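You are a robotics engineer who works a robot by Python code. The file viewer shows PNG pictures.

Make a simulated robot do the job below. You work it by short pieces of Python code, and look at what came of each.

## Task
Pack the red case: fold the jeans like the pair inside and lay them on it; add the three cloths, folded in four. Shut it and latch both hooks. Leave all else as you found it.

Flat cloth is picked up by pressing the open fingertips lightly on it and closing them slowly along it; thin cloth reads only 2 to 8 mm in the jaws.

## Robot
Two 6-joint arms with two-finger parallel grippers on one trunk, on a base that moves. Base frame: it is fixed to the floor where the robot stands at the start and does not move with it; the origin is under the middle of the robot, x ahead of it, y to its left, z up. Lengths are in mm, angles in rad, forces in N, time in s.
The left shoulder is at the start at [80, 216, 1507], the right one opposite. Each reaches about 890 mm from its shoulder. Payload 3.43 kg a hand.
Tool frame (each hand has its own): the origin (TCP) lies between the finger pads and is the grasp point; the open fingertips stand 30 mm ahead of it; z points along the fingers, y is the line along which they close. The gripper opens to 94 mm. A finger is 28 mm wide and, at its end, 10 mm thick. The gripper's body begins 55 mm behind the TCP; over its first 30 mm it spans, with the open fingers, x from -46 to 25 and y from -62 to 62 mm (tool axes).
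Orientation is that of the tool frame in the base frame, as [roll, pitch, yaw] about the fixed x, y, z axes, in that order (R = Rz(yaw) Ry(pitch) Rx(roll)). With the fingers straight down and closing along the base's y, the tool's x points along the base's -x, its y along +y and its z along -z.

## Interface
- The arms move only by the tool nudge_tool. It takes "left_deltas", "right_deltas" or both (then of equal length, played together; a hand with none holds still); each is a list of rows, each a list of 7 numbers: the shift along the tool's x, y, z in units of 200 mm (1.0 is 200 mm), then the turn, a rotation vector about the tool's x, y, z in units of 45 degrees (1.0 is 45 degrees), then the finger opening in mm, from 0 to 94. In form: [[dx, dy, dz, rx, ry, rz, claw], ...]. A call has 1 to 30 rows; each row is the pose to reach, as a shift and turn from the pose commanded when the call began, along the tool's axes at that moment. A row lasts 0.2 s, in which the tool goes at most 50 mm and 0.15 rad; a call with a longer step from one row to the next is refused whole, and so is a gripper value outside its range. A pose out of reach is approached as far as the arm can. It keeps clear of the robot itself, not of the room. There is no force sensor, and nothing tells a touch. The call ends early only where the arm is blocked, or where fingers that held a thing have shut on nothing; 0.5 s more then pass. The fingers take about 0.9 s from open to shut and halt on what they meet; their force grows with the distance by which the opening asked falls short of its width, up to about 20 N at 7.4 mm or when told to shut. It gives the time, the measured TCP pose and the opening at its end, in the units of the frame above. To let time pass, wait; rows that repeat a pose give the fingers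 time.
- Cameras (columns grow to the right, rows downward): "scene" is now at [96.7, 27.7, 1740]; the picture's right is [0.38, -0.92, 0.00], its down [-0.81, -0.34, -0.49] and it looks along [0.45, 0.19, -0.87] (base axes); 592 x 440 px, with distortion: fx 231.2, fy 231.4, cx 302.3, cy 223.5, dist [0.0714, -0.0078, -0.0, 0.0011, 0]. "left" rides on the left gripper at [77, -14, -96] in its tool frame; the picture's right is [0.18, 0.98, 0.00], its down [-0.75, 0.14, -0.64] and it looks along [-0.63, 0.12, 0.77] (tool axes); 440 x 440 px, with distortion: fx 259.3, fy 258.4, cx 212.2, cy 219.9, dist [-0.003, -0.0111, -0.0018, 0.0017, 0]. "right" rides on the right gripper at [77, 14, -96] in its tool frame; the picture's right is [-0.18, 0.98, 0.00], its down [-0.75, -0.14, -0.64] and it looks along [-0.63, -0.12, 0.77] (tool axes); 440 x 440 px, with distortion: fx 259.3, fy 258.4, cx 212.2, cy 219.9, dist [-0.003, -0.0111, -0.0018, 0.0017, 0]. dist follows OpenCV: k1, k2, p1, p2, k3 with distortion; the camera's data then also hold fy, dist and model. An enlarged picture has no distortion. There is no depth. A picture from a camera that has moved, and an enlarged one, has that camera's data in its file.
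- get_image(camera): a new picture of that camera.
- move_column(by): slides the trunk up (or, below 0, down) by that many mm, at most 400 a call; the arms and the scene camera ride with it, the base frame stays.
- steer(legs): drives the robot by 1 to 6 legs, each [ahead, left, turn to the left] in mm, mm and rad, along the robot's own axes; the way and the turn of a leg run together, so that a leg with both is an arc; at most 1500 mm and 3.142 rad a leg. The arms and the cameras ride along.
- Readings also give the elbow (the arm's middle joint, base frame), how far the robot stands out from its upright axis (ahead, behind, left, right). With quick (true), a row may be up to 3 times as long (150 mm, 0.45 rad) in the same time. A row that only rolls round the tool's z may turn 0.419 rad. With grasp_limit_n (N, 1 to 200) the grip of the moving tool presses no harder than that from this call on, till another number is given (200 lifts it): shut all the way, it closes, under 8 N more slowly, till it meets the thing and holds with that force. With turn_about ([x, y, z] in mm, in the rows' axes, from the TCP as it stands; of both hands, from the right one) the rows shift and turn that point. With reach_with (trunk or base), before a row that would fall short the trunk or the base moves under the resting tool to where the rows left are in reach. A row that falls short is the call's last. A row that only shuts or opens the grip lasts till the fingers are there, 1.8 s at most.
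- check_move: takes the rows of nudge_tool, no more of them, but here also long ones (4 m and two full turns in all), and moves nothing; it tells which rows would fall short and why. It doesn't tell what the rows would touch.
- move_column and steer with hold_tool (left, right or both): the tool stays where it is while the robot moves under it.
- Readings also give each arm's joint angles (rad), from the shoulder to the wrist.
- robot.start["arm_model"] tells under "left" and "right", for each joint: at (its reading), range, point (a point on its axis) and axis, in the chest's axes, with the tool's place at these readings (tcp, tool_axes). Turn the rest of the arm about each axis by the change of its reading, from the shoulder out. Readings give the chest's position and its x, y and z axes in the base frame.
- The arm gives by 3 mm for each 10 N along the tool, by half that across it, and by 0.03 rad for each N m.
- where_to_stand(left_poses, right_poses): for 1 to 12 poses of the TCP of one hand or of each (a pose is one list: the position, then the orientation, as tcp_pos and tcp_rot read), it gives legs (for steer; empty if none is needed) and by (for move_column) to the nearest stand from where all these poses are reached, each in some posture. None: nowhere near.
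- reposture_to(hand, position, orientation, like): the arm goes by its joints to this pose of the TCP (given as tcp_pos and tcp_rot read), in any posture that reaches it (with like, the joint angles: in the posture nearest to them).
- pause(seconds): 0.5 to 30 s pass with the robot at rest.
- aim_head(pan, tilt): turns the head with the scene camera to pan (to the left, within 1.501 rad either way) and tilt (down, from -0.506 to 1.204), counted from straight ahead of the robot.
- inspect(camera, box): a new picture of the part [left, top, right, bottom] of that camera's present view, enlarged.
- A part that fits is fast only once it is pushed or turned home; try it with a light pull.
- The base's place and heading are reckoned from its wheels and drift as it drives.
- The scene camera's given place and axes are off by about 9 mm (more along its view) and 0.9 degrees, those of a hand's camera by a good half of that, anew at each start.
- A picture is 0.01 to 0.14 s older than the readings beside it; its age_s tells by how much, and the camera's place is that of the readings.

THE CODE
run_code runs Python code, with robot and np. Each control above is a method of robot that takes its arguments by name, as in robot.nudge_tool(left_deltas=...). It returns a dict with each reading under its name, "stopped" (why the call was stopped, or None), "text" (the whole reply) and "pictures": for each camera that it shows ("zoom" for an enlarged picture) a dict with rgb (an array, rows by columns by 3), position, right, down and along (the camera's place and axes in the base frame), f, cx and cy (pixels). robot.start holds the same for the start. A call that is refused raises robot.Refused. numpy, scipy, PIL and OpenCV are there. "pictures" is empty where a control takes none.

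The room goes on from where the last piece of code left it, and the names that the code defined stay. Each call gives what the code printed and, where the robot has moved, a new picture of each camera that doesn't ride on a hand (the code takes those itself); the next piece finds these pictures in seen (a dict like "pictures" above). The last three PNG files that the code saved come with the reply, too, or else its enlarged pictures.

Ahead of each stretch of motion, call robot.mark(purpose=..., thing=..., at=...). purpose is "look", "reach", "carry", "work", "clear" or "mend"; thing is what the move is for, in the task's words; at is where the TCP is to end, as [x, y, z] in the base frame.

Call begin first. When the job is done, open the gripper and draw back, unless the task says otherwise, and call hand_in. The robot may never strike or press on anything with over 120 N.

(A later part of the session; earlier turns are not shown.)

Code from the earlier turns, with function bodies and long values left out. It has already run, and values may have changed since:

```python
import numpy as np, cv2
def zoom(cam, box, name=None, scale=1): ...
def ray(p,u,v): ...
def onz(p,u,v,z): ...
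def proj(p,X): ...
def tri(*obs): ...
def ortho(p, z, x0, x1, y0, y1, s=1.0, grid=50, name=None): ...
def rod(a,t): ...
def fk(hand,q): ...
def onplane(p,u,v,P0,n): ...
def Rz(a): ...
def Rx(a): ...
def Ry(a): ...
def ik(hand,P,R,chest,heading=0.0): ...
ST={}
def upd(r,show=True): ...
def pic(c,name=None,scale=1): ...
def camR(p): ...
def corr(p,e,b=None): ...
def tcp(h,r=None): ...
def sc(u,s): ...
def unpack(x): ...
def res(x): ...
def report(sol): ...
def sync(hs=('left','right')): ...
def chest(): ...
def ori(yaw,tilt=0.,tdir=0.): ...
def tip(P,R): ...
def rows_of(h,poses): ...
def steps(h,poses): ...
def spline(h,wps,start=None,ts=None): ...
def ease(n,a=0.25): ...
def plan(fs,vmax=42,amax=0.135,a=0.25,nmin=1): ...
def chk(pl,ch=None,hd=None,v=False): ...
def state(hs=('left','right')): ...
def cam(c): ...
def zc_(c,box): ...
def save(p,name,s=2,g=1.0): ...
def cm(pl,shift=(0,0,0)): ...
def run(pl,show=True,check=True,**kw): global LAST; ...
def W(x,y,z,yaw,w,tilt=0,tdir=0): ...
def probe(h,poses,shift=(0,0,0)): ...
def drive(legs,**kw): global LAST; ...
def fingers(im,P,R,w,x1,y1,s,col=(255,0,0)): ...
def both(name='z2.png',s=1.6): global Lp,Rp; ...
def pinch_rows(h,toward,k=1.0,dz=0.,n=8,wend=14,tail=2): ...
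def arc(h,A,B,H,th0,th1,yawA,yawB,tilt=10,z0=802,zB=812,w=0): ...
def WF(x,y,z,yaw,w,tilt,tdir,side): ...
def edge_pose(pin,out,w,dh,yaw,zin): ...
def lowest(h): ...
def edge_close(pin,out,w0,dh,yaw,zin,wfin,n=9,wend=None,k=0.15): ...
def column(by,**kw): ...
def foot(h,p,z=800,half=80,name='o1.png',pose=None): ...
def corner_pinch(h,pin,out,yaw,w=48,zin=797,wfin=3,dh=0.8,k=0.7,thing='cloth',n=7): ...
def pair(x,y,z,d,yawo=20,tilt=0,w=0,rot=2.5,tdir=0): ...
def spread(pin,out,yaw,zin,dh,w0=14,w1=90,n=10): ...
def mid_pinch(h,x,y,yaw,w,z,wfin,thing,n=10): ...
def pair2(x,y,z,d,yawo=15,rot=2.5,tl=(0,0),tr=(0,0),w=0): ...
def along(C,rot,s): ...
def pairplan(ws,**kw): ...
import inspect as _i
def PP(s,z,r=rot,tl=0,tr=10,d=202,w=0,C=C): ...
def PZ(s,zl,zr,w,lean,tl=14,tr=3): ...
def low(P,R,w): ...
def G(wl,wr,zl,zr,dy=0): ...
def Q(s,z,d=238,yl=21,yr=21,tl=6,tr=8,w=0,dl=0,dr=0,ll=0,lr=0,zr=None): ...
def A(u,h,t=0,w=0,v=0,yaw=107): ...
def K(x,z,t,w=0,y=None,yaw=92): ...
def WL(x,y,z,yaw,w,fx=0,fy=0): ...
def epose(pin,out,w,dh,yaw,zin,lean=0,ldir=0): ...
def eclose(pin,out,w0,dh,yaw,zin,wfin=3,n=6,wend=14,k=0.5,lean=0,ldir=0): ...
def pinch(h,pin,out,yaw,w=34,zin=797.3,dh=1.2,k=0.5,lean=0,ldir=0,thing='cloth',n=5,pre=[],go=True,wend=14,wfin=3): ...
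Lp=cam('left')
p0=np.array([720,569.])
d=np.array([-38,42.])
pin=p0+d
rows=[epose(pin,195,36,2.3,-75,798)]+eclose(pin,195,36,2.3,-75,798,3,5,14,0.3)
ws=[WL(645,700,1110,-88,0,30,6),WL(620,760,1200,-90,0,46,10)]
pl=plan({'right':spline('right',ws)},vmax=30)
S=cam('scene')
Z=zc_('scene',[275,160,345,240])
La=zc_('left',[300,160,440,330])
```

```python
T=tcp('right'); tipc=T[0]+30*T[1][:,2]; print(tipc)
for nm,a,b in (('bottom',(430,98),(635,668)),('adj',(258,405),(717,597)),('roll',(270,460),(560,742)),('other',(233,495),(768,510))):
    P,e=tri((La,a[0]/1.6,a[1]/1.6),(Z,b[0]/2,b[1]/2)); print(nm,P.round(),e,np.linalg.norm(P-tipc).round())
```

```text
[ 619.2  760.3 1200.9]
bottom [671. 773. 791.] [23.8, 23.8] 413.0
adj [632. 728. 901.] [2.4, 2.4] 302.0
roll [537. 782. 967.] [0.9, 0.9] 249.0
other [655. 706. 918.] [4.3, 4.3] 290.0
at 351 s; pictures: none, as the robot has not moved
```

```python
Z=zc_('scene',[285,190,335,235]); La=zc_('left',[325,165,425,285])
im=cv2.resize(np.ascontiguousarray(Z['rgb']),None,fx=2,fy=2); save(La,'z3.png',2)
Lo=zc_('left',[300,160,440,330])
for (u,v),col in (((430,98),(255,0,0)),((657,188),(0,255,0)),((548,145),(0,255,255)),((258,405),(255,255,0)),((233,495),(255,0,255))):
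    for z in range(800,980,20):
        P=onz(Lo,u/1.6,v/1.6,z); q=proj(Z,P)[0]*2
        cv2.circle(im,(int(q[0]),int(q[1])),3,col,-1); cv2.putText(im,str(z),(int(q[0])+4,int(q[1])),0,0.45,col,1)
    print([(np.round(onz(Lo,u/1.6,v/1.6,z)).tolist(),round(np.linalg.norm(onz(Lo,u/1.6,v/1.6,z)-tipc))) for z in (820,840,860,880)])
save(im,'z.png',1)
```

```text
[([650.0, 803.0, 820.0], 385), ([625.0, 810.0, 840.0], 364), ([600.0, 818.0, 860.0], 346), ([575.0, 825.0, 880.0], 330)]
[([754.0, 822.0, 820.0], 409), ([721.0, 828.0, 840.0], 381), ([687.0, 833.0, 860.0], 355), ([653.0, 839.0, 880.0], 332)]
[([702.0, 812.0, 820.0], 393), ([673.0, 819.0, 840.0], 370), ([643.0, 826.0, 860.0], 348), ([614.0, 832.0, 880.0], 329)]
[([780.0, 647.0, 820.0], 429), ([744.0, 667.0, 840.0], 393), ([709.0, 687.0, 860.0], 360), ([673.0, 708.0, 880.0], 330)]
[([857.0, 575.0, 820.0], 486), ([815.0, 601.0, 840.0], 440), ([773.0, 628.0, 860.0], 397), ([730.0, 654.0, 880.0], 356)]
at 352 s; pictures: z3.png, z.png
```

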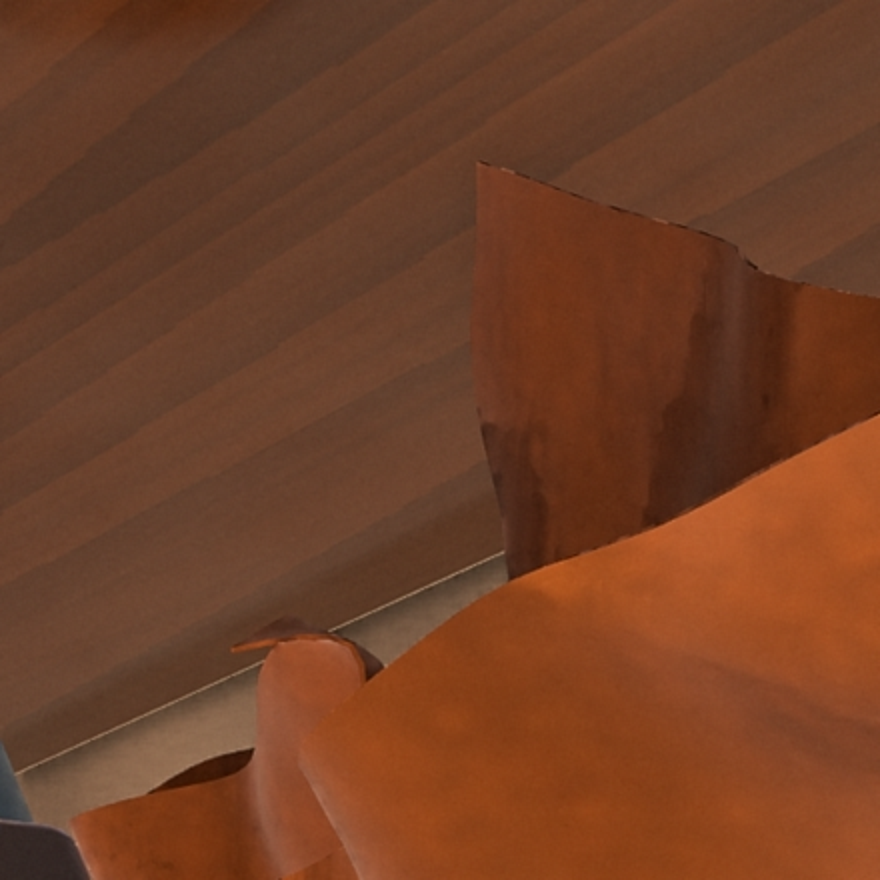

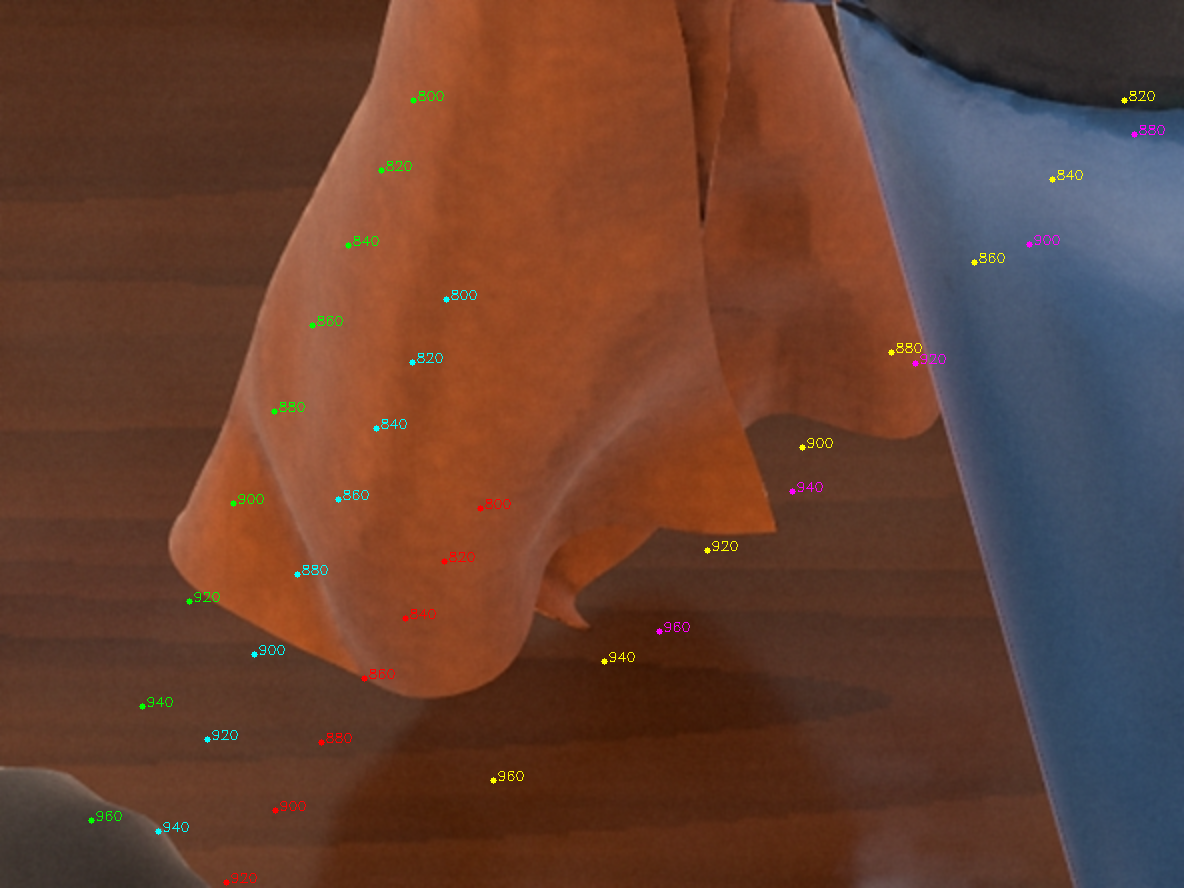

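```python
c0,h0=chest()
def mg(h,pose,ch=None):
    s=ik(h,pose[0],pose[1],c0 if ch is None else ch,h0)
    if not s: return None
    q=np.array(ST[h+'_joint angles']); b=min(s,key=lambda t:np.abs(t[0]-q).sum()); return round(float(b[1]),2),np.round(b[0],2).tolist(),np.round(b[2]).tolist()
for (x,y) in ((620,760),(640,680),(660,620)):
  for th,td,tl in ((60,-50,40),(60,-20,40),(75,-30,40),(75,0,40),(90,-40,40),(90,-10,40)):
    print((x,y),th,td,mg('right',W(x,y,1185,-90-th,0,tl,td)))
def HL(x,y,z,head,pitch,w,camup=True):
    # fingers toward heading `head`, pitched down; closing horizontally; camera above (camup) or below
    return W(x,y,z,head+(180 if camup else 0),w,90-pitch,head)
for y in (770,690,630):
    for hd in (0,20): print(y,hd,mg('left',HL(590,y,930,hd,25,50)),mg('left',HL(590,y,930,hd,25,50,False)))
```

```text
(620, 760) 60 -50 (-0.03, [-0.65, 0.53, 0.0, 1.67, -0.8, -2.03, 2.87], [308.0, 700.0, 1207.0])
(620, 760) 60 -20 (0.05, [-0.6, 0.36, 0.0, 1.96, -0.59, -1.84, 2.95], [271.0, 659.0, 1175.0])
(620, 760) 75 -30 (-0.1, [-0.63, 0.41, 0.0, 1.88, -0.68, -1.9, -3.1], [282.0, 673.0, 1184.0])
(620, 760) 75 0 (-0.03, [-0.5, 0.28, 0.0, 2.09, -0.34, -1.74, -3.03], [257.0, 633.0, 1163.0])
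(620, 760) 90 -40 (0.04, [-0.64, 0.47, 0.0, 1.78, -0.75, -1.97, -2.86], [294.0, 687.0, 1194.0])
(620, 760) 90 -10 (0.22, [-0.56, 0.32, 0.0, 2.04, -0.47, -1.78, -2.79], [263.0, 646.0, 1168.0])
(640, 680) 60 -50 (0.03, [-0.49, 0.46, 0.0, 1.79, -0.76, -1.98, 2.73], [310.0, 661.0, 1193.0])
(640, 680) 60 -20 (0.19, [-0.4, 0.31, 0.0, 2.05, -0.49, -1.79, 2.81], [271.0, 625.0, 1166.0])
(640, 680) 75 -30 (-0.05, [-0.45, 0.35, 0.0, 1.98, -0.6, -1.85, 3.05], [282.0, 637.0, 1173.0])
(640, 680) 75 0 (-0.1, [-0.29, 0.25, 0.0, 2.15, -0.21, -1.72, 3.1], [258.0, 602.0, 1158.0])
(640, 680) 90 -40 (0.0, [-0.47, 0.41, 0.0, 1.89, -0.69, -1.91, -3.0], [295.0, 649.0, 1182.0])
(640, 680) 90 -10 (0.07, [-0.35, 0.27, 0.0, 2.11, -0.36, -1.75, -2.93], [263.0, 613.0, 1161.0])
(660, 620) 60 -50 (0.09, [-0.35, 0.44, 0.0, 1.82, -0.71, -1.92, 2.63], [316.0, 635.0, 1189.0])
(660, 620) 60 -20 (0.26, [-0.24, 0.3, 0.0, 2.06, -0.39, -1.75, 2.7], [278.0, 603.0, 1166.0])
(660, 620) 75 -30 (0.05, [-0.29, 0.34, 0.0, 1.99, -0.52, -1.8, 2.95], [288.0, 613.0, 1172.0])
(660, 620) 75 0 (0.02, [-0.12, 0.26, 0.0, 2.13, -0.1, -1.69, 2.99], [267.0, 582.0, 1160.0])
(660, 620) 90 -40 (-0.1, [-0.33, 0.39, 0.0, 1.92, -0.63, -1.86, -3.1], [301.0, 624.0, 1179.0])
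(660, 620) 90 -10 (-0.04, [-0.19, 0.27, 0.0, 2.1, -0.25, -1.71, -3.04], [271.0, 592.0, 1162.0])
770 0 (1.11, [-0.76, -0.0, 0.0, 1.34, -1.17, -0.71, -1.72], [152.0, 970.0, 1138.0]) (1.11, [-0.76, -0.0, 0.0, 1.34, -1.17, -0.71, 1.42], [152.0, 970.0, 1138.0])
770 20 (0.89, [-0.88, 0.18, 0.0, 1.11, -1.21, -1.12, -1.47], [193.0, 918.0, 1151.0]) (0.89, [-0.88, 0.18, 0.0, 1.11, -1.21, -1.12, 1.68], [193.0, 918.0, 1151.0])
690 0 (0.95, [-0.91, 0.17, 0.0, 1.13, -1.22, -0.84, -1.59], [188.0, 918.0, 1150.0]) (0.95, [-0.91, 0.17, 0.0, 1.13, -1.22, -0.84, 1.55], [188.0, 918.0, 1150.0])
690 20 (0.73, [-0.99, 0.42, 0.0, 0.76, -1.24, -1.18, -1.3], [229.0, 846.0, 1184.0]) (0.73, [-0.99, 0.42, 0.0, 0.76, -1.24, -1.18, 1.84], [229.0, 846.0, 1184.0])
630 0 (0.85, [-1.0, 0.34, 0.0, 0.88, -1.28, -0.89, -1.47], [214.0, 865.0, 1172.0]) (0.85, [-1.0, 0.34, 0.0, 0.88, -1.28, -0.89, 1.67], [214.0, 865.0, 1172.0])
630 20 None None
at 352 s; pictures: none, as the robot has not moved
```

```python
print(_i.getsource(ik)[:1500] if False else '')
def segd(a,b,c,d):
    t=np.linspace(0,1,25)[:,None]; A_=a+(b-a)*t; B_=c+(d-c)*t
    return np.linalg.norm(A_[:,None]-B_[None],axis=2).min()
def chain(h,pose,ch=None):
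    ch=c0 if ch is None else ch
    s=ik(h,pose[0],pose[1],ch,h0)
    if not s: return None
    q=np.array(ST[h+'_joint angles']); b=min(s,key=lambda t:np.abs(t[0]-q).sum())
    sh=ch+Rz(h0)@np.array([80,216 if h=='left' else -216,7.]); return [sh,np.array(b[2]),pose[0]-235*pose[1][:,2],pose[0]],b
def clear(pl,pr):
    a=chain('left',pl); b=chain('right',pr)
    if a is None or b is None: return None
    return round(min(segd(a[0][i],a[0][i+1],b[0][j],b[0][j+1]) for i in range(3) for j in range(3))),round(a[1][1],2),round(b[1][1],2),round(b[1][0][6],2)
for (x,y,z) in ((650,770,1200),(680,800,1200),(680,850,1200),(660,850,1240),(700,780,1240),(700,720,1240)):
  for th in (45,55):
    pr=W(x,y,z,-90-th,0,44 if z<1220 else 50,-15)
    for hd,pt in ((10,12),(25,12),(25,0)):
        dv=np.array([np.cos(np.radians(hd)),np.sin(np.radians(hd))]); nl=np.array([x-40,y+12])
        print((x,y,z),th,hd,pt,clear(HL(*(nl-70*dv),z-258+15,hd,pt,50,False),pr),clear(HL(*(nl+15*dv),z-258+8,hd,pt,50,False),pr))
```

```text
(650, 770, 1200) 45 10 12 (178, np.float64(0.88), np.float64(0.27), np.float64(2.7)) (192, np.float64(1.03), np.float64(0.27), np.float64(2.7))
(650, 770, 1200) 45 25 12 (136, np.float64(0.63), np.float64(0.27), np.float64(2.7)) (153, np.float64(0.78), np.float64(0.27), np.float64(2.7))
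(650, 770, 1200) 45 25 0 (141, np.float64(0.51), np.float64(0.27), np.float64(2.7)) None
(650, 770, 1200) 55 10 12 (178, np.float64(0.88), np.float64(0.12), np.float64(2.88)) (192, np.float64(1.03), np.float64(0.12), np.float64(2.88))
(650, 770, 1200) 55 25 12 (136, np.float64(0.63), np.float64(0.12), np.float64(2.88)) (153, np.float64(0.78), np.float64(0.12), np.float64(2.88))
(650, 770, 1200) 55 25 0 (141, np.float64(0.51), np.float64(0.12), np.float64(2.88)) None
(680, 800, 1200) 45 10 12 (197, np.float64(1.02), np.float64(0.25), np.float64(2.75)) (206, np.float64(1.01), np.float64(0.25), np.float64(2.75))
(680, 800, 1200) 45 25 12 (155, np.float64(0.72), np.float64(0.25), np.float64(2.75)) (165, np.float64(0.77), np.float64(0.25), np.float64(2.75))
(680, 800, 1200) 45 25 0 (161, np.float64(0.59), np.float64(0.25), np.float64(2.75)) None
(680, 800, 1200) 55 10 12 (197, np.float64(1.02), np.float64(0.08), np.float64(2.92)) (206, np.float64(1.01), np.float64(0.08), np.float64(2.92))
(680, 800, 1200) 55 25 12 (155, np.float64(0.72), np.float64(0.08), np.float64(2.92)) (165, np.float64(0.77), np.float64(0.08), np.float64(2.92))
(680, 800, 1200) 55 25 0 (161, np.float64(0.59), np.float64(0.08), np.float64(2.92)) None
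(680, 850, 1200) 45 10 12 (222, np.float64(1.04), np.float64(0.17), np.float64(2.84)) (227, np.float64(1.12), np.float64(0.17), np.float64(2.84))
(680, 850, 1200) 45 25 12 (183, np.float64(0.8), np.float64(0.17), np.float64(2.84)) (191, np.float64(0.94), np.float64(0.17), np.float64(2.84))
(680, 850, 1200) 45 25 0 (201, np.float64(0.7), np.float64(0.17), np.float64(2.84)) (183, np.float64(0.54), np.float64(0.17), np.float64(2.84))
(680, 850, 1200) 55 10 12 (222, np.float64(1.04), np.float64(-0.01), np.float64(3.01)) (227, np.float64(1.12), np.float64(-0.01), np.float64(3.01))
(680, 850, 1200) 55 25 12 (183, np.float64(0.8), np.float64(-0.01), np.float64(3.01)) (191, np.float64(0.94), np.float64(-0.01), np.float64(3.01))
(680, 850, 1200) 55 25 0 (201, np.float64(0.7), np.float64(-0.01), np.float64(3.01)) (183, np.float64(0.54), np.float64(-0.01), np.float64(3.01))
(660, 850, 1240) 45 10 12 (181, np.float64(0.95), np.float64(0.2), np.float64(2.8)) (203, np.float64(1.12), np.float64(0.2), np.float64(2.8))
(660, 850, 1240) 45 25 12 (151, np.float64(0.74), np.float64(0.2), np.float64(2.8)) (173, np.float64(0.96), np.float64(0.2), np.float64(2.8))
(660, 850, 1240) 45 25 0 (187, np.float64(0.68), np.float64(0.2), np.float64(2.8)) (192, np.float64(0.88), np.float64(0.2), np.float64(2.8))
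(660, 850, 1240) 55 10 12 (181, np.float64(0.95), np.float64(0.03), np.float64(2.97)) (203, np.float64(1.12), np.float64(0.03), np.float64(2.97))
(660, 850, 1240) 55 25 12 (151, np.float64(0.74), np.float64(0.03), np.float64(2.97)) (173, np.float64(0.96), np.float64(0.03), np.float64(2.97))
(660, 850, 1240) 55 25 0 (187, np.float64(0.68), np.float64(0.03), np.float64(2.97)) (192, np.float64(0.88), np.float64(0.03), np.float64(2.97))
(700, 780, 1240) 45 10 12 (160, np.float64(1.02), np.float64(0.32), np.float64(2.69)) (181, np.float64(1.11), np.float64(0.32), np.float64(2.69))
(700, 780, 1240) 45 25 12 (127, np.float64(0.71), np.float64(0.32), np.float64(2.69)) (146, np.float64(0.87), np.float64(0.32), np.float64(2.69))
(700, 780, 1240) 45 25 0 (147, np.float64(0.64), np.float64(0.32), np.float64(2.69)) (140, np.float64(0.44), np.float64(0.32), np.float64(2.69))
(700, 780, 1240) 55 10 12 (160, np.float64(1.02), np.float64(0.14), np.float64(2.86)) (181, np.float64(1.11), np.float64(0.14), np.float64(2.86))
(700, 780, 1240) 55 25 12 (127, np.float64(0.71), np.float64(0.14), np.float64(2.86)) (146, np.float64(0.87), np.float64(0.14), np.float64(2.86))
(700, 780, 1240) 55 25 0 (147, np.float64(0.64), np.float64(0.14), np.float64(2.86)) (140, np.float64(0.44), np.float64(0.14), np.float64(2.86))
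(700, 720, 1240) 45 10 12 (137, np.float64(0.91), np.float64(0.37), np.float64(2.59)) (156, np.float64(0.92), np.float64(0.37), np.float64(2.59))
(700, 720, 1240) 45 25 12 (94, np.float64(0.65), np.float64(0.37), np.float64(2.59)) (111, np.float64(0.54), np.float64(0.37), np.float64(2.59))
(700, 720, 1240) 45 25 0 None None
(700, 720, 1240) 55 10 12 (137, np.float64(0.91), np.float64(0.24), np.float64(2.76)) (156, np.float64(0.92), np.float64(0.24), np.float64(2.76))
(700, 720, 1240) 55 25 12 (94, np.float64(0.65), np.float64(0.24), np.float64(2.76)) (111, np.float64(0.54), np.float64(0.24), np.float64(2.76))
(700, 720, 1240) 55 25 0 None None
at 352 s; pictures: none, as the robot has not moved
```

```python
pr=W(675,820,1200,-138,0,44,-12)
plf=HL(545,800,962,20,14,54,False)
ws=[{'right':W(655,795,1201,-120,0,45,-2),'left':W(450,800,962,-20,44,42,0)},{'right':pr,'left':plf}]
pl=pairplan(ws,vmax=26,amax=0.12); chk(pl); print([clear(a,b)[0] for a,b in zip(pl['left'],pl['right'])])
robot.mark(purpose='reach',thing='orange cloth',at=list(plf[0]))
if cm(pl):
    run(pl); robot.pause(seconds=1.0)
    S=cam('scene'); both(); Z=zc_('scene',[255,160,335,240]); save(Z,'z.png',2)
```

```text
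left n 19 min margin 0.38 at 0 max dq 0.17 min elbow z 1136 q end [-0.96, 0.02, 0.0, 1.28, -1.4, -1.22, 1.77]
right n 19 min margin 0.16 at 18 max dq 0.07 min elbow z 1153 q end [-0.62, 0.49, 0.0, 1.76, -0.56, -1.67, 2.84]
[195, 192, 188, 183, 177, 171, 164, 156, 147, 137, 134, 131, 129, 131, 139, 150, 160, 166, 169]
check: every row is in reach
left tcp [517.7 789.9 969.9] err [ 0.1 -0.1  0.6] rot err 0.004 w 52.4 t 356.6
right tcp [ 654.4  824.2 1222.6] err [-0.2 -0.1  1. ] rot err 0.003 w 1.9 t 356.6
at 358 s; pictures: scene, z2.png, z.png
```

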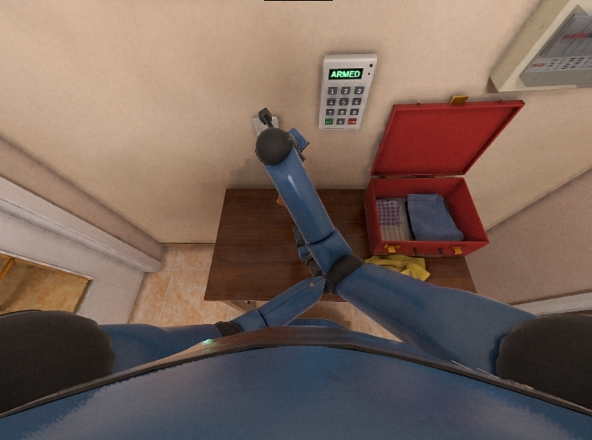

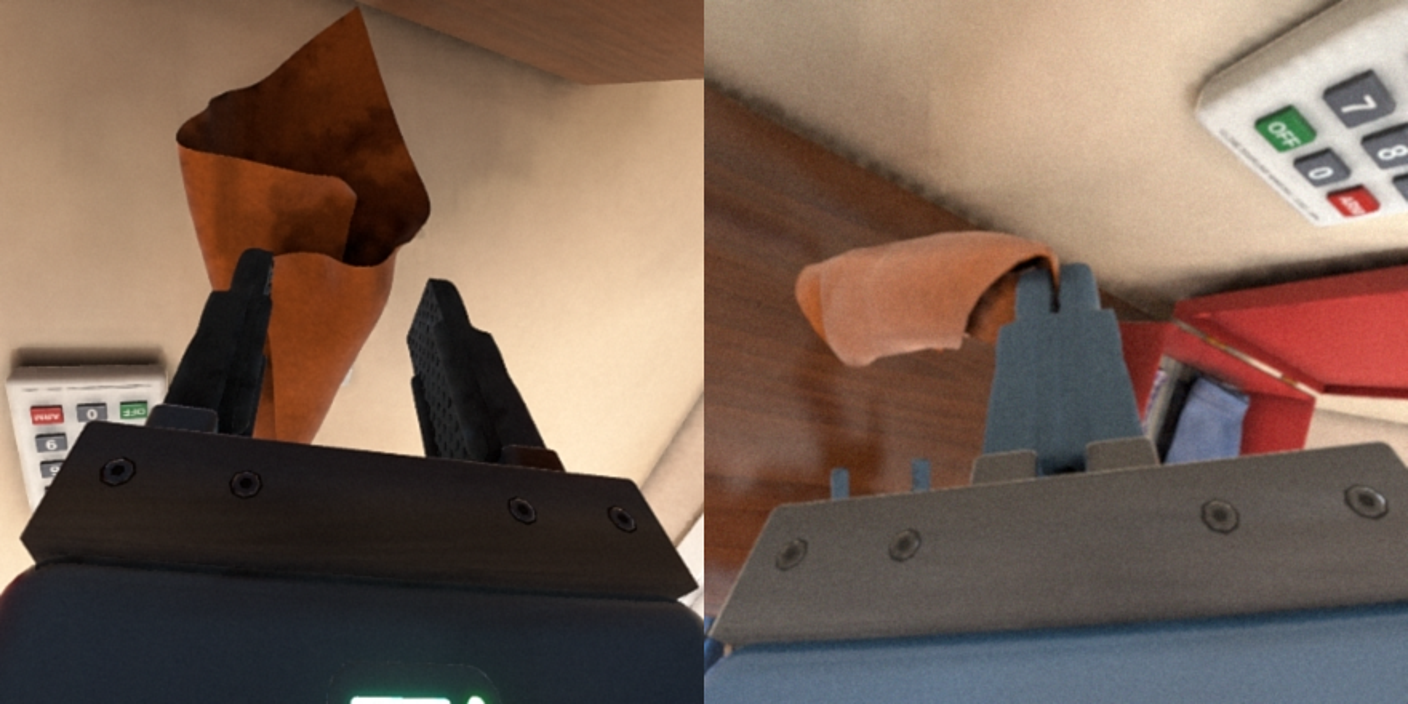

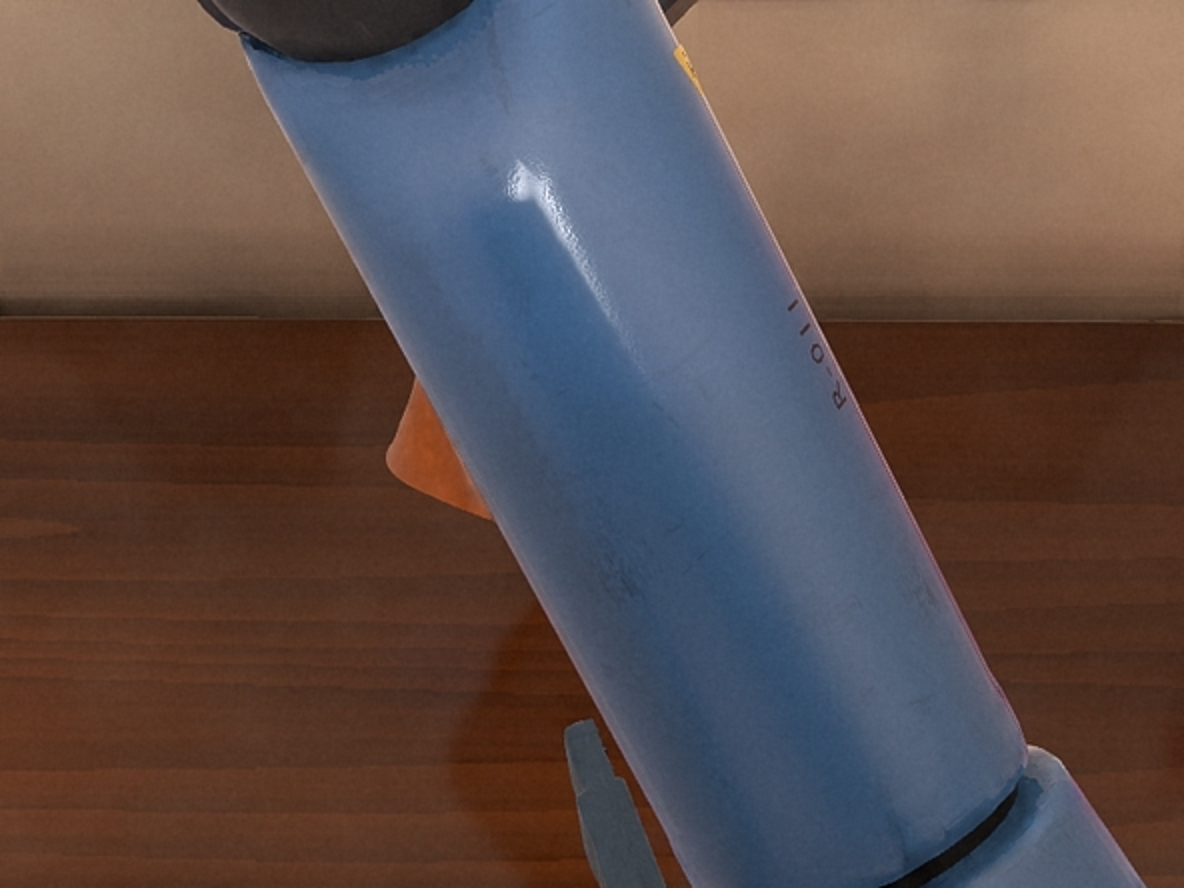

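```python
La=zc_('left',[100,70,290,260]); Ra=zc_('right',[50,130,200,280])
save(np.hstack([La['rgb'],Ra['rgb']]),'z.png',1.8)
```

```text
at 358 s; pictures: z.png
```

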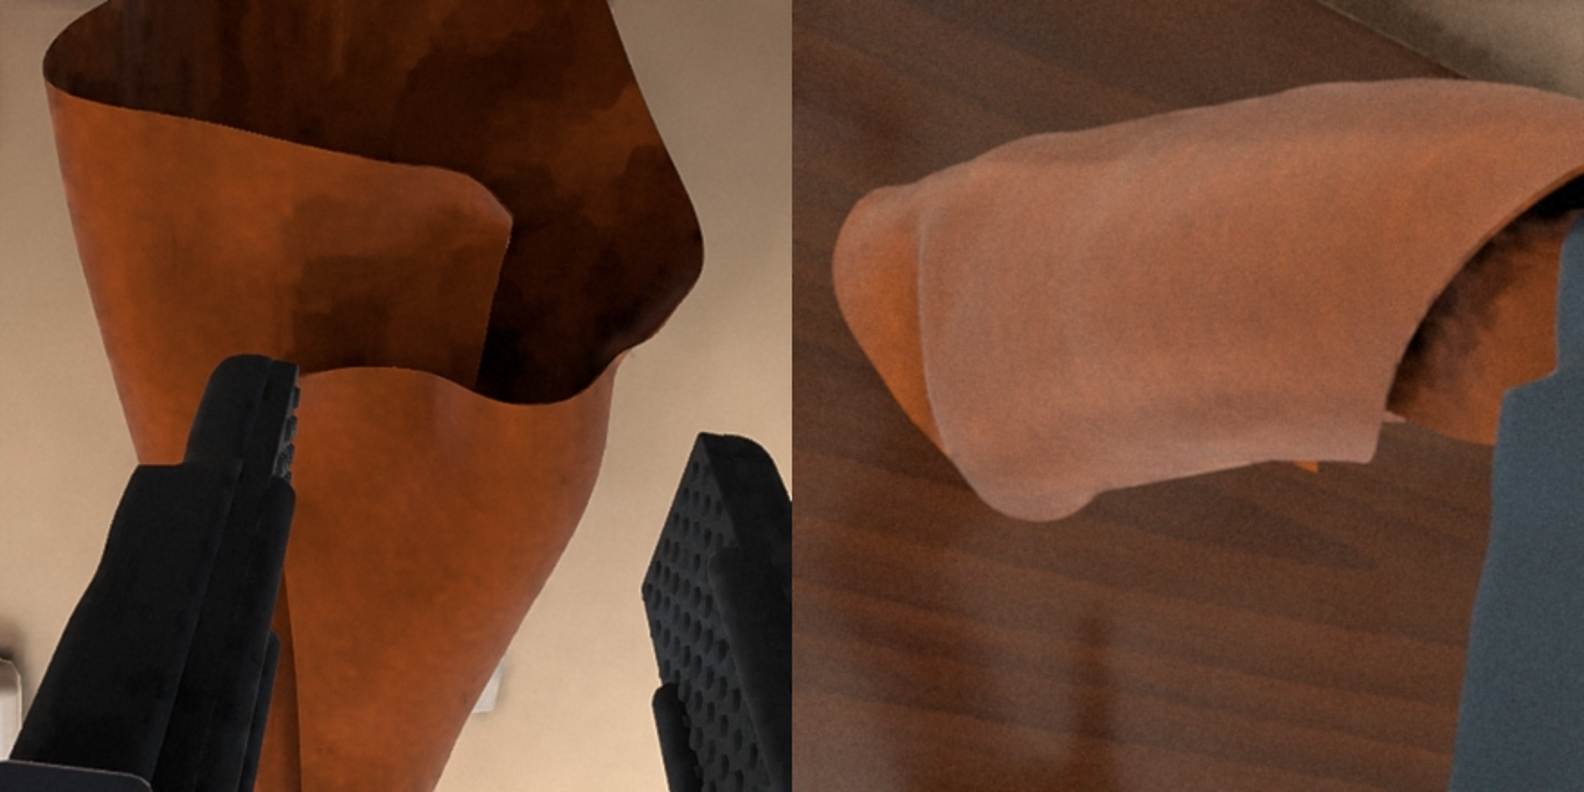

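```python
k=1.8; T=tcp('right'); tipc=T[0]+30*T[1][:,2]; print(tipc)
for nm,a,b in (('NL?',(262,385),(1318,470)),('NL? b',(262,385),(1372,462)),('NL c',(262,385),(1405,420)),('bulge',(540,403),(1045,520)),('left',(702,255),(835,260)),('FR',(512,218),(1318,470))):
    P,e=tri((La,a[0]/k,a[1]/k),(Ra,(b[0]-792)/k,b[1]/k)); print(nm,P.round(),e,np.linalg.norm(P-tipc).round())
im=cv2.resize(np.ascontiguousarray(Ra['rgb']),None,fx=k,fy=k)
for (u,v),col in (((262,385),(255,0,0)),((370,367),(0,255,0)),((540,403),(0,255,255)),((300,790),(255,255,0)),((512,218),(255,0,255)),((45,70),(255,255,255))):
    dvec=onz(La,u/k,v/k,1300)-La['position'] if False else None
    ray=La['along']+La['right']*(u/k-La['cx'])/La['f']+La['down']*(v/k-La['cy'])/La['f']; ray/=np.linalg.norm(ray)
    for r in range(160,300,20):
        P=La['position']+ray*r; q=proj(Ra,P)[0]*k
        cv2.circle(im,(int(q[0]),int(q[1])),3,col,-1); cv2.putText(im,str(r),(int(q[0])+4,int(q[1])),0,0.45,col,1)
    print((u,v),[(np.round(La['position']+ray*r).tolist(),round(np.linalg.norm(La['position']+ray*r-tipc))) for r in (180,220,260)])
save(im,'z.png',1)
```

```text
[ 674.8  819.9 1201.1]
NL? [648. 794. 977.] [1.0, 1.0] 227.0
NL? b [654. 789. 980.] [7.4, 7.4] 224.0
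NL c [666. 789. 985.] [10.5, 10.5] 219.0
bulge [615. 847. 968.] [1.4, 1.4] 242.0
left [658. 909. 938.] [2.3, 2.3] 278.0
FR [637. 810. 941.] [29.1, 29.1] 263.0
(262, 385) [([588.0, 779.0, 961.0], 259), ([625.0, 789.0, 971.0], 238), ([662.0, 798.0, 981.0], 222)]
(370, 367) [([584.0, 795.0, 956.0], 263), ([620.0, 809.0, 964.0], 243), ([657.0, 822.0, 973.0], 228)]
(540, 403) [([572.0, 821.0, 956.0], 266), ([606.0, 840.0, 965.0], 247), ([640.0, 859.0, 974.0], 233)]
(300, 790) [([558.0, 784.0, 1019.0], 219), ([588.0, 795.0, 1042.0], 182), ([619.0, 805.0, 1065.0], 147)]
(512, 218) [([580.0, 814.0, 929.0], 288), ([616.0, 831.0, 933.0], 275), ([652.0, 849.0, 936.0], 268)]
(45, 70) [([598.0, 747.0, 921.0], 299), ([638.0, 749.0, 922.0], 290), ([678.0, 752.0, 924.0], 286)]
at 358 s; pictures: z.png
```

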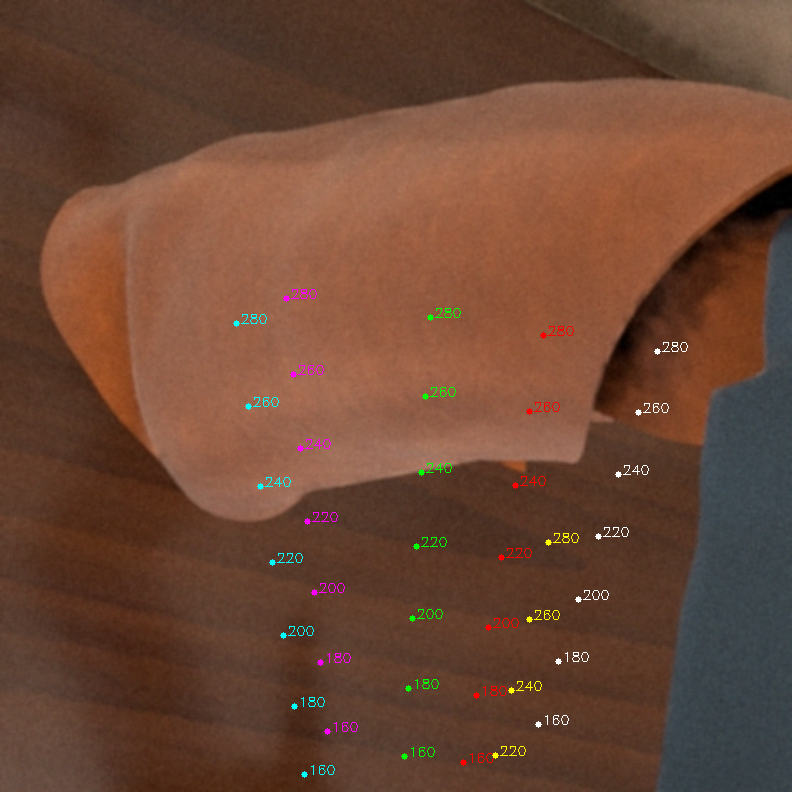

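```python
for (x,y,z) in ((630,740,1200),(660,740,1200),(660,700,1200),(630,780,1200),(680,760,1190)):
  for yaw,td,tl in ((-150,-55,50),(-150,-65,52),(-135,-65,52),(-135,-75,56)):
    pr=W(x,y,z,yaw,0,tl,td); m=mg('right',pr)
    hd,pt=5,14; dv=np.array([np.cos(np.radians(hd)),np.sin(np.radians(hd))]); nl=np.array([x-38,y+8])
    print((x,y,z),yaw,td,tl,m and m[:2],clear(HL(*(nl-60*dv),z-224+20,hd,pt,50,False),pr),(clear(HL(*(nl+20*dv),z-224+8,hd,pt,50,False),pr) or [None])[:2])
```

```text
(630, 740, 1200) -150 -55 50 (0.02, [-0.66, 0.54, 0.0, 1.61, -0.99, -1.99, 2.81]) (153, np.float64(0.85), np.float64(0.02), np.float64(2.81)) (158, np.float64(1.04))
(630, 740, 1200) -150 -65 52 (-0.05, [-0.66, 0.62, 0.0, 1.45, -1.04, -2.06, 2.79]) (172, np.float64(0.85), np.float64(-0.05), np.float64(2.79)) (168, np.float64(1.04))
(630, 740, 1200) -135 -65 52 (-0.05, [-0.66, 0.62, 0.0, 1.45, -1.04, -2.06, 2.52]) (172, np.float64(0.85), np.float64(-0.05), np.float64(2.52)) (168, np.float64(1.04))
(630, 740, 1200) -135 -75 56 (-0.12, [-0.66, 0.7, 0.0, 1.25, -1.09, -2.13, 2.51]) (198, np.float64(0.85), np.float64(-0.12), np.float64(2.51)) (186, np.float64(1.04))
(660, 740, 1200) -150 -55 50 (0.07, [-0.63, 0.6, 0.0, 1.5, -0.96, -1.94, 2.83]) (163, np.float64(0.92), np.float64(0.07), np.float64(2.83)) (166, np.float64(1.09))
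(660, 740, 1200) -150 -65 52 (-0.0, [-0.63, 0.68, 0.0, 1.33, -1.01, -2.01, 2.82]) (184, np.float64(0.92), np.float64(-0.0), np.float64(2.82)) (179, np.float64(1.09))
(660, 740, 1200) -135 -65 52 (-0.0, [-0.63, 0.68, 0.0, 1.33, -1.01, -2.01, 2.56]) (184, np.float64(0.92), np.float64(-0.0), np.float64(2.56)) (179, np.float64(1.09))
(660, 740, 1200) -135 -75 56 (-0.06, [-0.63, 0.78, 0.0, 1.1, -1.06, -2.07, 2.56]) (214, np.float64(0.92), np.float64(-0.06), np.float64(2.56)) (201, np.float64(1.09))
(660, 700, 1200) -150 -55 50 (0.09, [-0.56, 0.54, 0.0, 1.61, -0.95, -1.92, 2.76]) (144, np.float64(0.86), np.float64(0.09), np.float64(2.76)) (145, np.float64(1.02))
(660, 700, 1200) -150 -65 52 (0.02, [-0.57, 0.62, 0.0, 1.45, -1.02, -1.99, 2.74]) (164, np.float64(0.86), np.float64(0.02), np.float64(2.74)) (154, np.float64(1.02))
(660, 700, 1200) -135 -65 52 (0.02, [-0.57, 0.62, 0.0, 1.45, -1.02, -1.99, 2.48]) (164, np.float64(0.86), np.float64(0.02), np.float64(2.48)) (154, np.float64(1.02))
(660, 700, 1200) -135 -75 56 (-0.05, [-0.57, 0.7, 0.0, 1.25, -1.08, -2.06, 2.47]) (189, np.float64(0.86), np.float64(-0.05), np.float64(2.47)) (172, np.float64(1.02))
(630, 780, 1200) -150 -55 50 (0.01, [-0.72, 0.61, 0.0, 1.48, -0.99, -2.0, 2.89]) (172, np.float64(0.92), np.float64(0.01), np.float64(2.89)) (178, np.float64(1.12))
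(630, 780, 1200) -150 -65 52 (-0.06, [-0.72, 0.69, 0.0, 1.31, -1.02, -2.07, 2.87]) (194, np.float64(0.92), np.float64(-0.06), np.float64(2.87)) (192, np.float64(1.12))
(630, 780, 1200) -135 -65 52 (-0.06, [-0.72, 0.69, 0.0, 1.31, -1.02, -2.07, 2.61]) (194, np.float64(0.92), np.float64(-0.06), np.float64(2.61)) (192, np.float64(1.12))
(630, 780, 1200) -135 -75 56 (-0.13, [-0.71, 0.79, 0.0, 1.08, -1.05, -2.14, 2.62]) (223, np.float64(0.92), np.float64(-0.13), np.float64(2.62)) (215, np.float64(1.12))
(680, 760, 1190) -150 -55 50 (0.09, [-0.63, 0.67, 0.0, 1.35, -0.94, -1.89, 2.91]) (187, np.float64(1.0), np.float64(0.09), np.float64(2.91)) (186, np.float64(1.1))
(680, 760, 1190) -150 -65 52 (0.05, [-0.63, 0.76, 0.0, 1.15, -0.98, -1.96, 2.91]) (212, np.float64(1.0), np.float64(0.05), np.float64(2.91)) (203, np.float64(1.1))
(680, 760, 1190) -135 -65 52 (0.05, [-0.63, 0.76, 0.0, 1.15, -0.98, -1.96, 2.65]) (212, np.float64(1.0), np.float64(0.05), np.float64(2.65)) (203, np.float64(1.1))
(680, 760, 1190) -135 -75 56 (-0.0, [-0.63, 0.88, 0.0, 0.87, -1.0, -2.01, 2.69]) (246, np.float64(1.0), np.float64(-0.0), np.float64(2.69)) (229, np.float64(1.1))
at 358 s; pictures: none, as the robot has not moved
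```

```python
pr=W(688,748,1192,-148,0,52,-62); plf=HL(552,748,975,8,14,56,False)
pl=pairplan([{'right':pr,'left':plf}],vmax=20,amax=0.09); chk(pl); print([clear(a,b)[0] for a,b in zip(pl['left'],pl['right'])])
if cm(pl):
    run(pl); robot.pause(seconds=1.0)
    both(); Z=zc_('scene',[275,160,355,240]); save(Z,'z.png',1.6)
```

```text
left n 9 min margin 0.79 at 0 max dq 0.02 min elbow z 1139 q end [-0.98, 0.01, 0.0, 1.33, -1.42, -1.05, 1.69]
right n 9 min margin 0.09 at 8 max dq 0.08 min elbow z 1201 q end [-0.61, 0.73, 0.0, 1.22, -0.98, -1.92, 2.86]
[170, 173, 178, 183, 190, 197, 205, 213, 217]
check: every row is in reach
left tcp [522.9 743.3 982.5] err [-0.3 -0.6  0.2] rot err 0.006 w 55.5 t 359.9
right tcp [ 676.6  769.1 1211.3] err [-0.3  0.2  0.8] rot err 0.006 w 1.9 t 359.9
at 362 s; pictures: scene, z2.png, z.png
```

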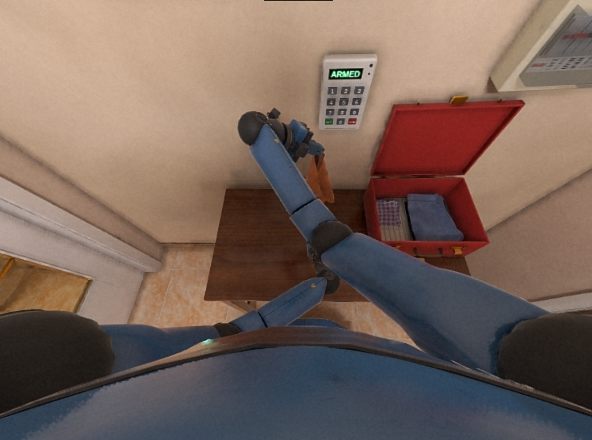

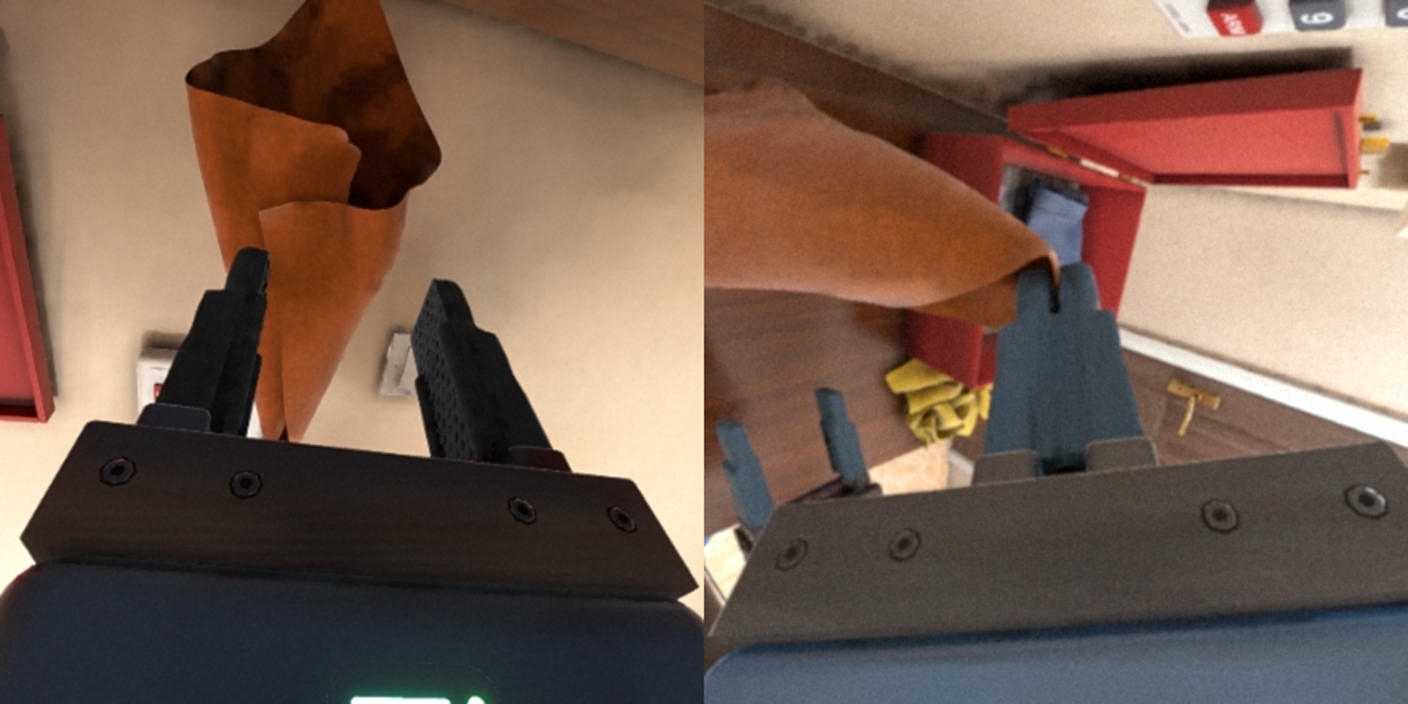

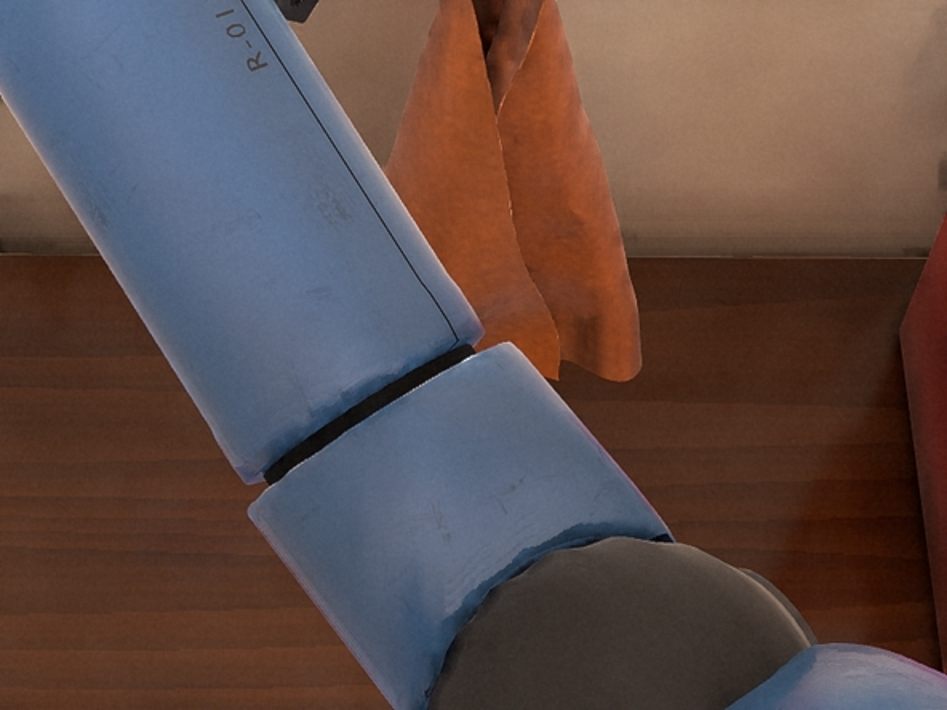

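```python
T=tcp('right'); tipc=T[0]+30*T[1][:,2]
NL,e=tri((Lp,259/1.6,210/1.6),(Z,560/1.6,378/1.6)); print(NL.round(),e,(NL-tipc).round())
RB,e=tri((Lp,186/1.6,78/1.6),(Z,638/1.6,372/1.6)); print(RB.round(),e,(RB-tipc).round())
import itertools,time
off=NL-tipc; res=[]; t0=time.time()
for x,y,z in itertools.product((560,620,680),(780,840,900),(1195,1260)):
    rs=[]
    for td,tl in itertools.product((-60,-35,-10),(46,60,75)):
        pr=W(x,y,z,td-80,0,tl,td); c=chain('right',pr)
        if c and c[1][1]>0.05: rs.append((td,tl,c))
    for hd,pt in itertools.product((35,45,55,65),(0,12,24)):
        dv=np.array([np.cos(np.radians(hd)),np.sin(np.radians(hd))]); nl=np.array([x,y])+off[:2]
        cs=[chain('left',HL(*(nl+s*dv+np.array([0,ly])),z+off[2]+12,hd,pt,50,False)) for s,ly in ((-45,0),(20,15))]
        if any(c is None or c[1][1]<0.1 for c in cs): continue
        for td,tl,b in rs:
            cl=min(segd(a[0][i],a[0][i+1],b[0][j],b[0][j+1]) for a in cs for i in range(3) for j in range(3))
            res.append((hd,round(cl),(x,y,z),td,tl,pt,round(float(b[1][1]),2),round(min(float(c[1][1]) for c in cs),2)))
for hd in (35,45,55,65):
    for r in sorted([r for r in res if r[0]==hd],key=lambda r:-r[1])[:4]: print(r)
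print(time.time()-t0)
```

```text
Traceback (most recent call last):
  File "code162", line 3, in <module>
    NL,e=tri((Lp,259/1.6,210/1.6),(Z,560/1.6,378/1.6)); print(NL.round(),e,(NL-tipc).round())
         ~~~^^^^^^^^^^^^^^^^^^^^^^^^^^^^^^^^^^^^^^^^^^
  File "code3", line 24, in tri
    o,d=ray(p,u,v); M=np.eye(3)-np.outer(d,d); A+=M; b+=M@o; rs.append((o,M))
        ~~~^^^^^^^
TypeError: 'numpy.ndarray' object is not callable
at 362 s; pictures: none, as the robot has not moved
```

```python
def ray(p,u,v):
    if 'dist' in p:
        Km=np.array([[p['f'],0,p['cx']],[0,p.get('fy',p['f']),p['cy']],[0,0,1.]])
        x,y=cv2.undistortPointsIter(np.array([[[u,v]]],float),Km,np.array(p['dist'],float),None,None,(3,50,1e-9))[0,0]
    else: x,y=(u-p['cx'])/p['f'],(v-p['cy'])/p.get('fy',p['f'])
    d=np.array(p['along'])+x*np.array(p['right'])+y*np.array(p['down'])
    return np.array(p['position'],float),d/np.linalg.norm(d)
print(proj(Lp,onz(Lp,50,60,900)),proj(Z,onz(Z,50,60,900)))
T=tcp('right'); tipc=T[0]+30*T[1][:,2]
NL,e=tri((Lp,259/1.6,210/1.6),(Z,560/1.6,378/1.6)); print(NL.round(),e,(NL-tipc).round())
RB,e=tri((Lp,186/1.6,78/1.6),(Z,638/1.6,372/1.6)); print(RB.round(),e,(RB-tipc).round())
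import itertools,time
off=NL-tipc; res=[]; t0=time.time()
for x,y,z in itertools.product((560,620,680),(780,840,900),(1195,1260)):
    rs=[]
    for td,tl in itertools.product((-60,-35,-10),(46,60,75)):
        pr=W(x,y,z,td-80,0,tl,td); c=chain('right',pr)
        if c and c[1][1]>0.05: rs.append((td,tl,c))
    for hd,pt in itertools.product((35,45,55,65),(0,12,24)):
        dv=np.array([np.cos(np.radians(hd)),np.sin(np.radians(hd))]); nl=np.array([x,y])+off[:2]
        cs=[chain('left',HL(*(nl+s*dv+np.array([0,ly])),z+off[2]+12,hd,pt,50,False)) for s,ly in ((-45,0),(20,15))]
        if any(c is None or c[1][1]<0.1 for c in cs): continue
        for td,tl,b in rs:
            cl=min(segd(a[0][i],a[0][i+1],b[0][j],b[0][j+1]) for a in cs for i in range(3) for j in range(3))
            res.append((hd,round(cl),(x,y,z),td,tl,pt,round(float(b[1][1]),2),round(min(float(c[1][1]) for c in cs),2)))
for hd in (35,45,55,65):
    for r in sorted([r for r in res if r[0]==hd],key=lambda r:-r[1])[:4]: print(r)
print(time.time()-t0)
```

```text
[[50. 60.]] [[50.1 60.1]]
[646. 718. 962.] [0.6, 0.6] [ -42.  -31. -231.]
[686. 675. 907.] [0.4, 0.4] [  -2.  -73. -286.]
(35, 202, (680, 900, 1260), -35, 46, 0, 0.16, 0.6)
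(35, 200, (680, 840, 1260), -60, 60, 0, 0.05, 0.51)
(35, 195, (680, 840, 1260), -60, 75, 0, 0.07, 0.51)
(35, 191, (680, 840, 1260), -60, 75, 12, 0.07, 0.55)
(45, 169, (680, 900, 1260), -35, 46, 0, 0.16, 0.43)
(45, 166, (680, 840, 1260), -60, 60, 12, 0.05, 0.4)
(45, 164, (680, 840, 1260), -60, 75, 12, 0.07, 0.4)
(45, 161, (680, 900, 1260), -35, 46, 12, 0.16, 0.46)
(55, 127, (680, 900, 1260), -35, 46, 12, 0.16, 0.32)
(55, 123, (680, 840, 1260), -60, 75, 24, 0.07, 0.3)
(55, 122, (680, 840, 1260), -60, 60, 24, 0.05, 0.3)
(55, 122, (680, 900, 1260), -35, 46, 24, 0.16, 0.33)
(65, 87, (680, 900, 1260), -35, 46, 24, 0.16, 0.23)
(65, 83, (560, 900, 1195), -10, 46, 24, 0.22, 0.11)
(65, 80, (560, 900, 1195), -10, 60, 24, 0.41, 0.11)
(65, 76, (560, 900, 1195), -35, 60, 24, 0.14, 0.11)
0.6318578720092773
at 362 s; pictures: none, as the robot has not moved
```

```python
pr=W(690,900,1262,-125,0,48,-35); plf=HL(596,839,1050,48,10,50,False)
pl=pairplan([{'right':pr,'left':plf}],vmax=24,amax=0.1); chk(pl); print([clear(a,b)[0] for a,b in zip(pl['left'],pl['right'])])
print(clear(HL(645,895,1041,48,10,50,False),pr))
if cm(pl):
    run(pl); robot.pause(seconds=1.0)
    both(); Z=zc_('scene',[225,120,325,220]); save(Z,'z.png',1.6)
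```

```text
left n 9 min margin 0.39 at 8 max dq 0.08 min elbow z 1139 q end [-0.84, 0.3, 0.0, 1.15, -1.39, -1.62, 1.7]
right n 9 min margin 0.09 at 0 max dq 0.03 min elbow z 1256 q end [-0.79, 0.87, 0.0, 1.21, -0.86, -1.81, 2.67]
[214, 206, 198, 190, 183, 177, 171, 166, 164]
(167, np.float64(0.56), np.float64(0.2), np.float64(2.67))
check: every row is in reach
left tcp [ 576.2  817.  1055.6] err [-0.  -0.   0.4] rot err 0.002 w 49.4 t 366.1
right tcp [ 670.9  913.1 1283. ] err [-0.8  0.3  0.9] rot err 0.007 w 1.9 t 366.1
at 368 s; pictures: scene, z2.png, z.png
```

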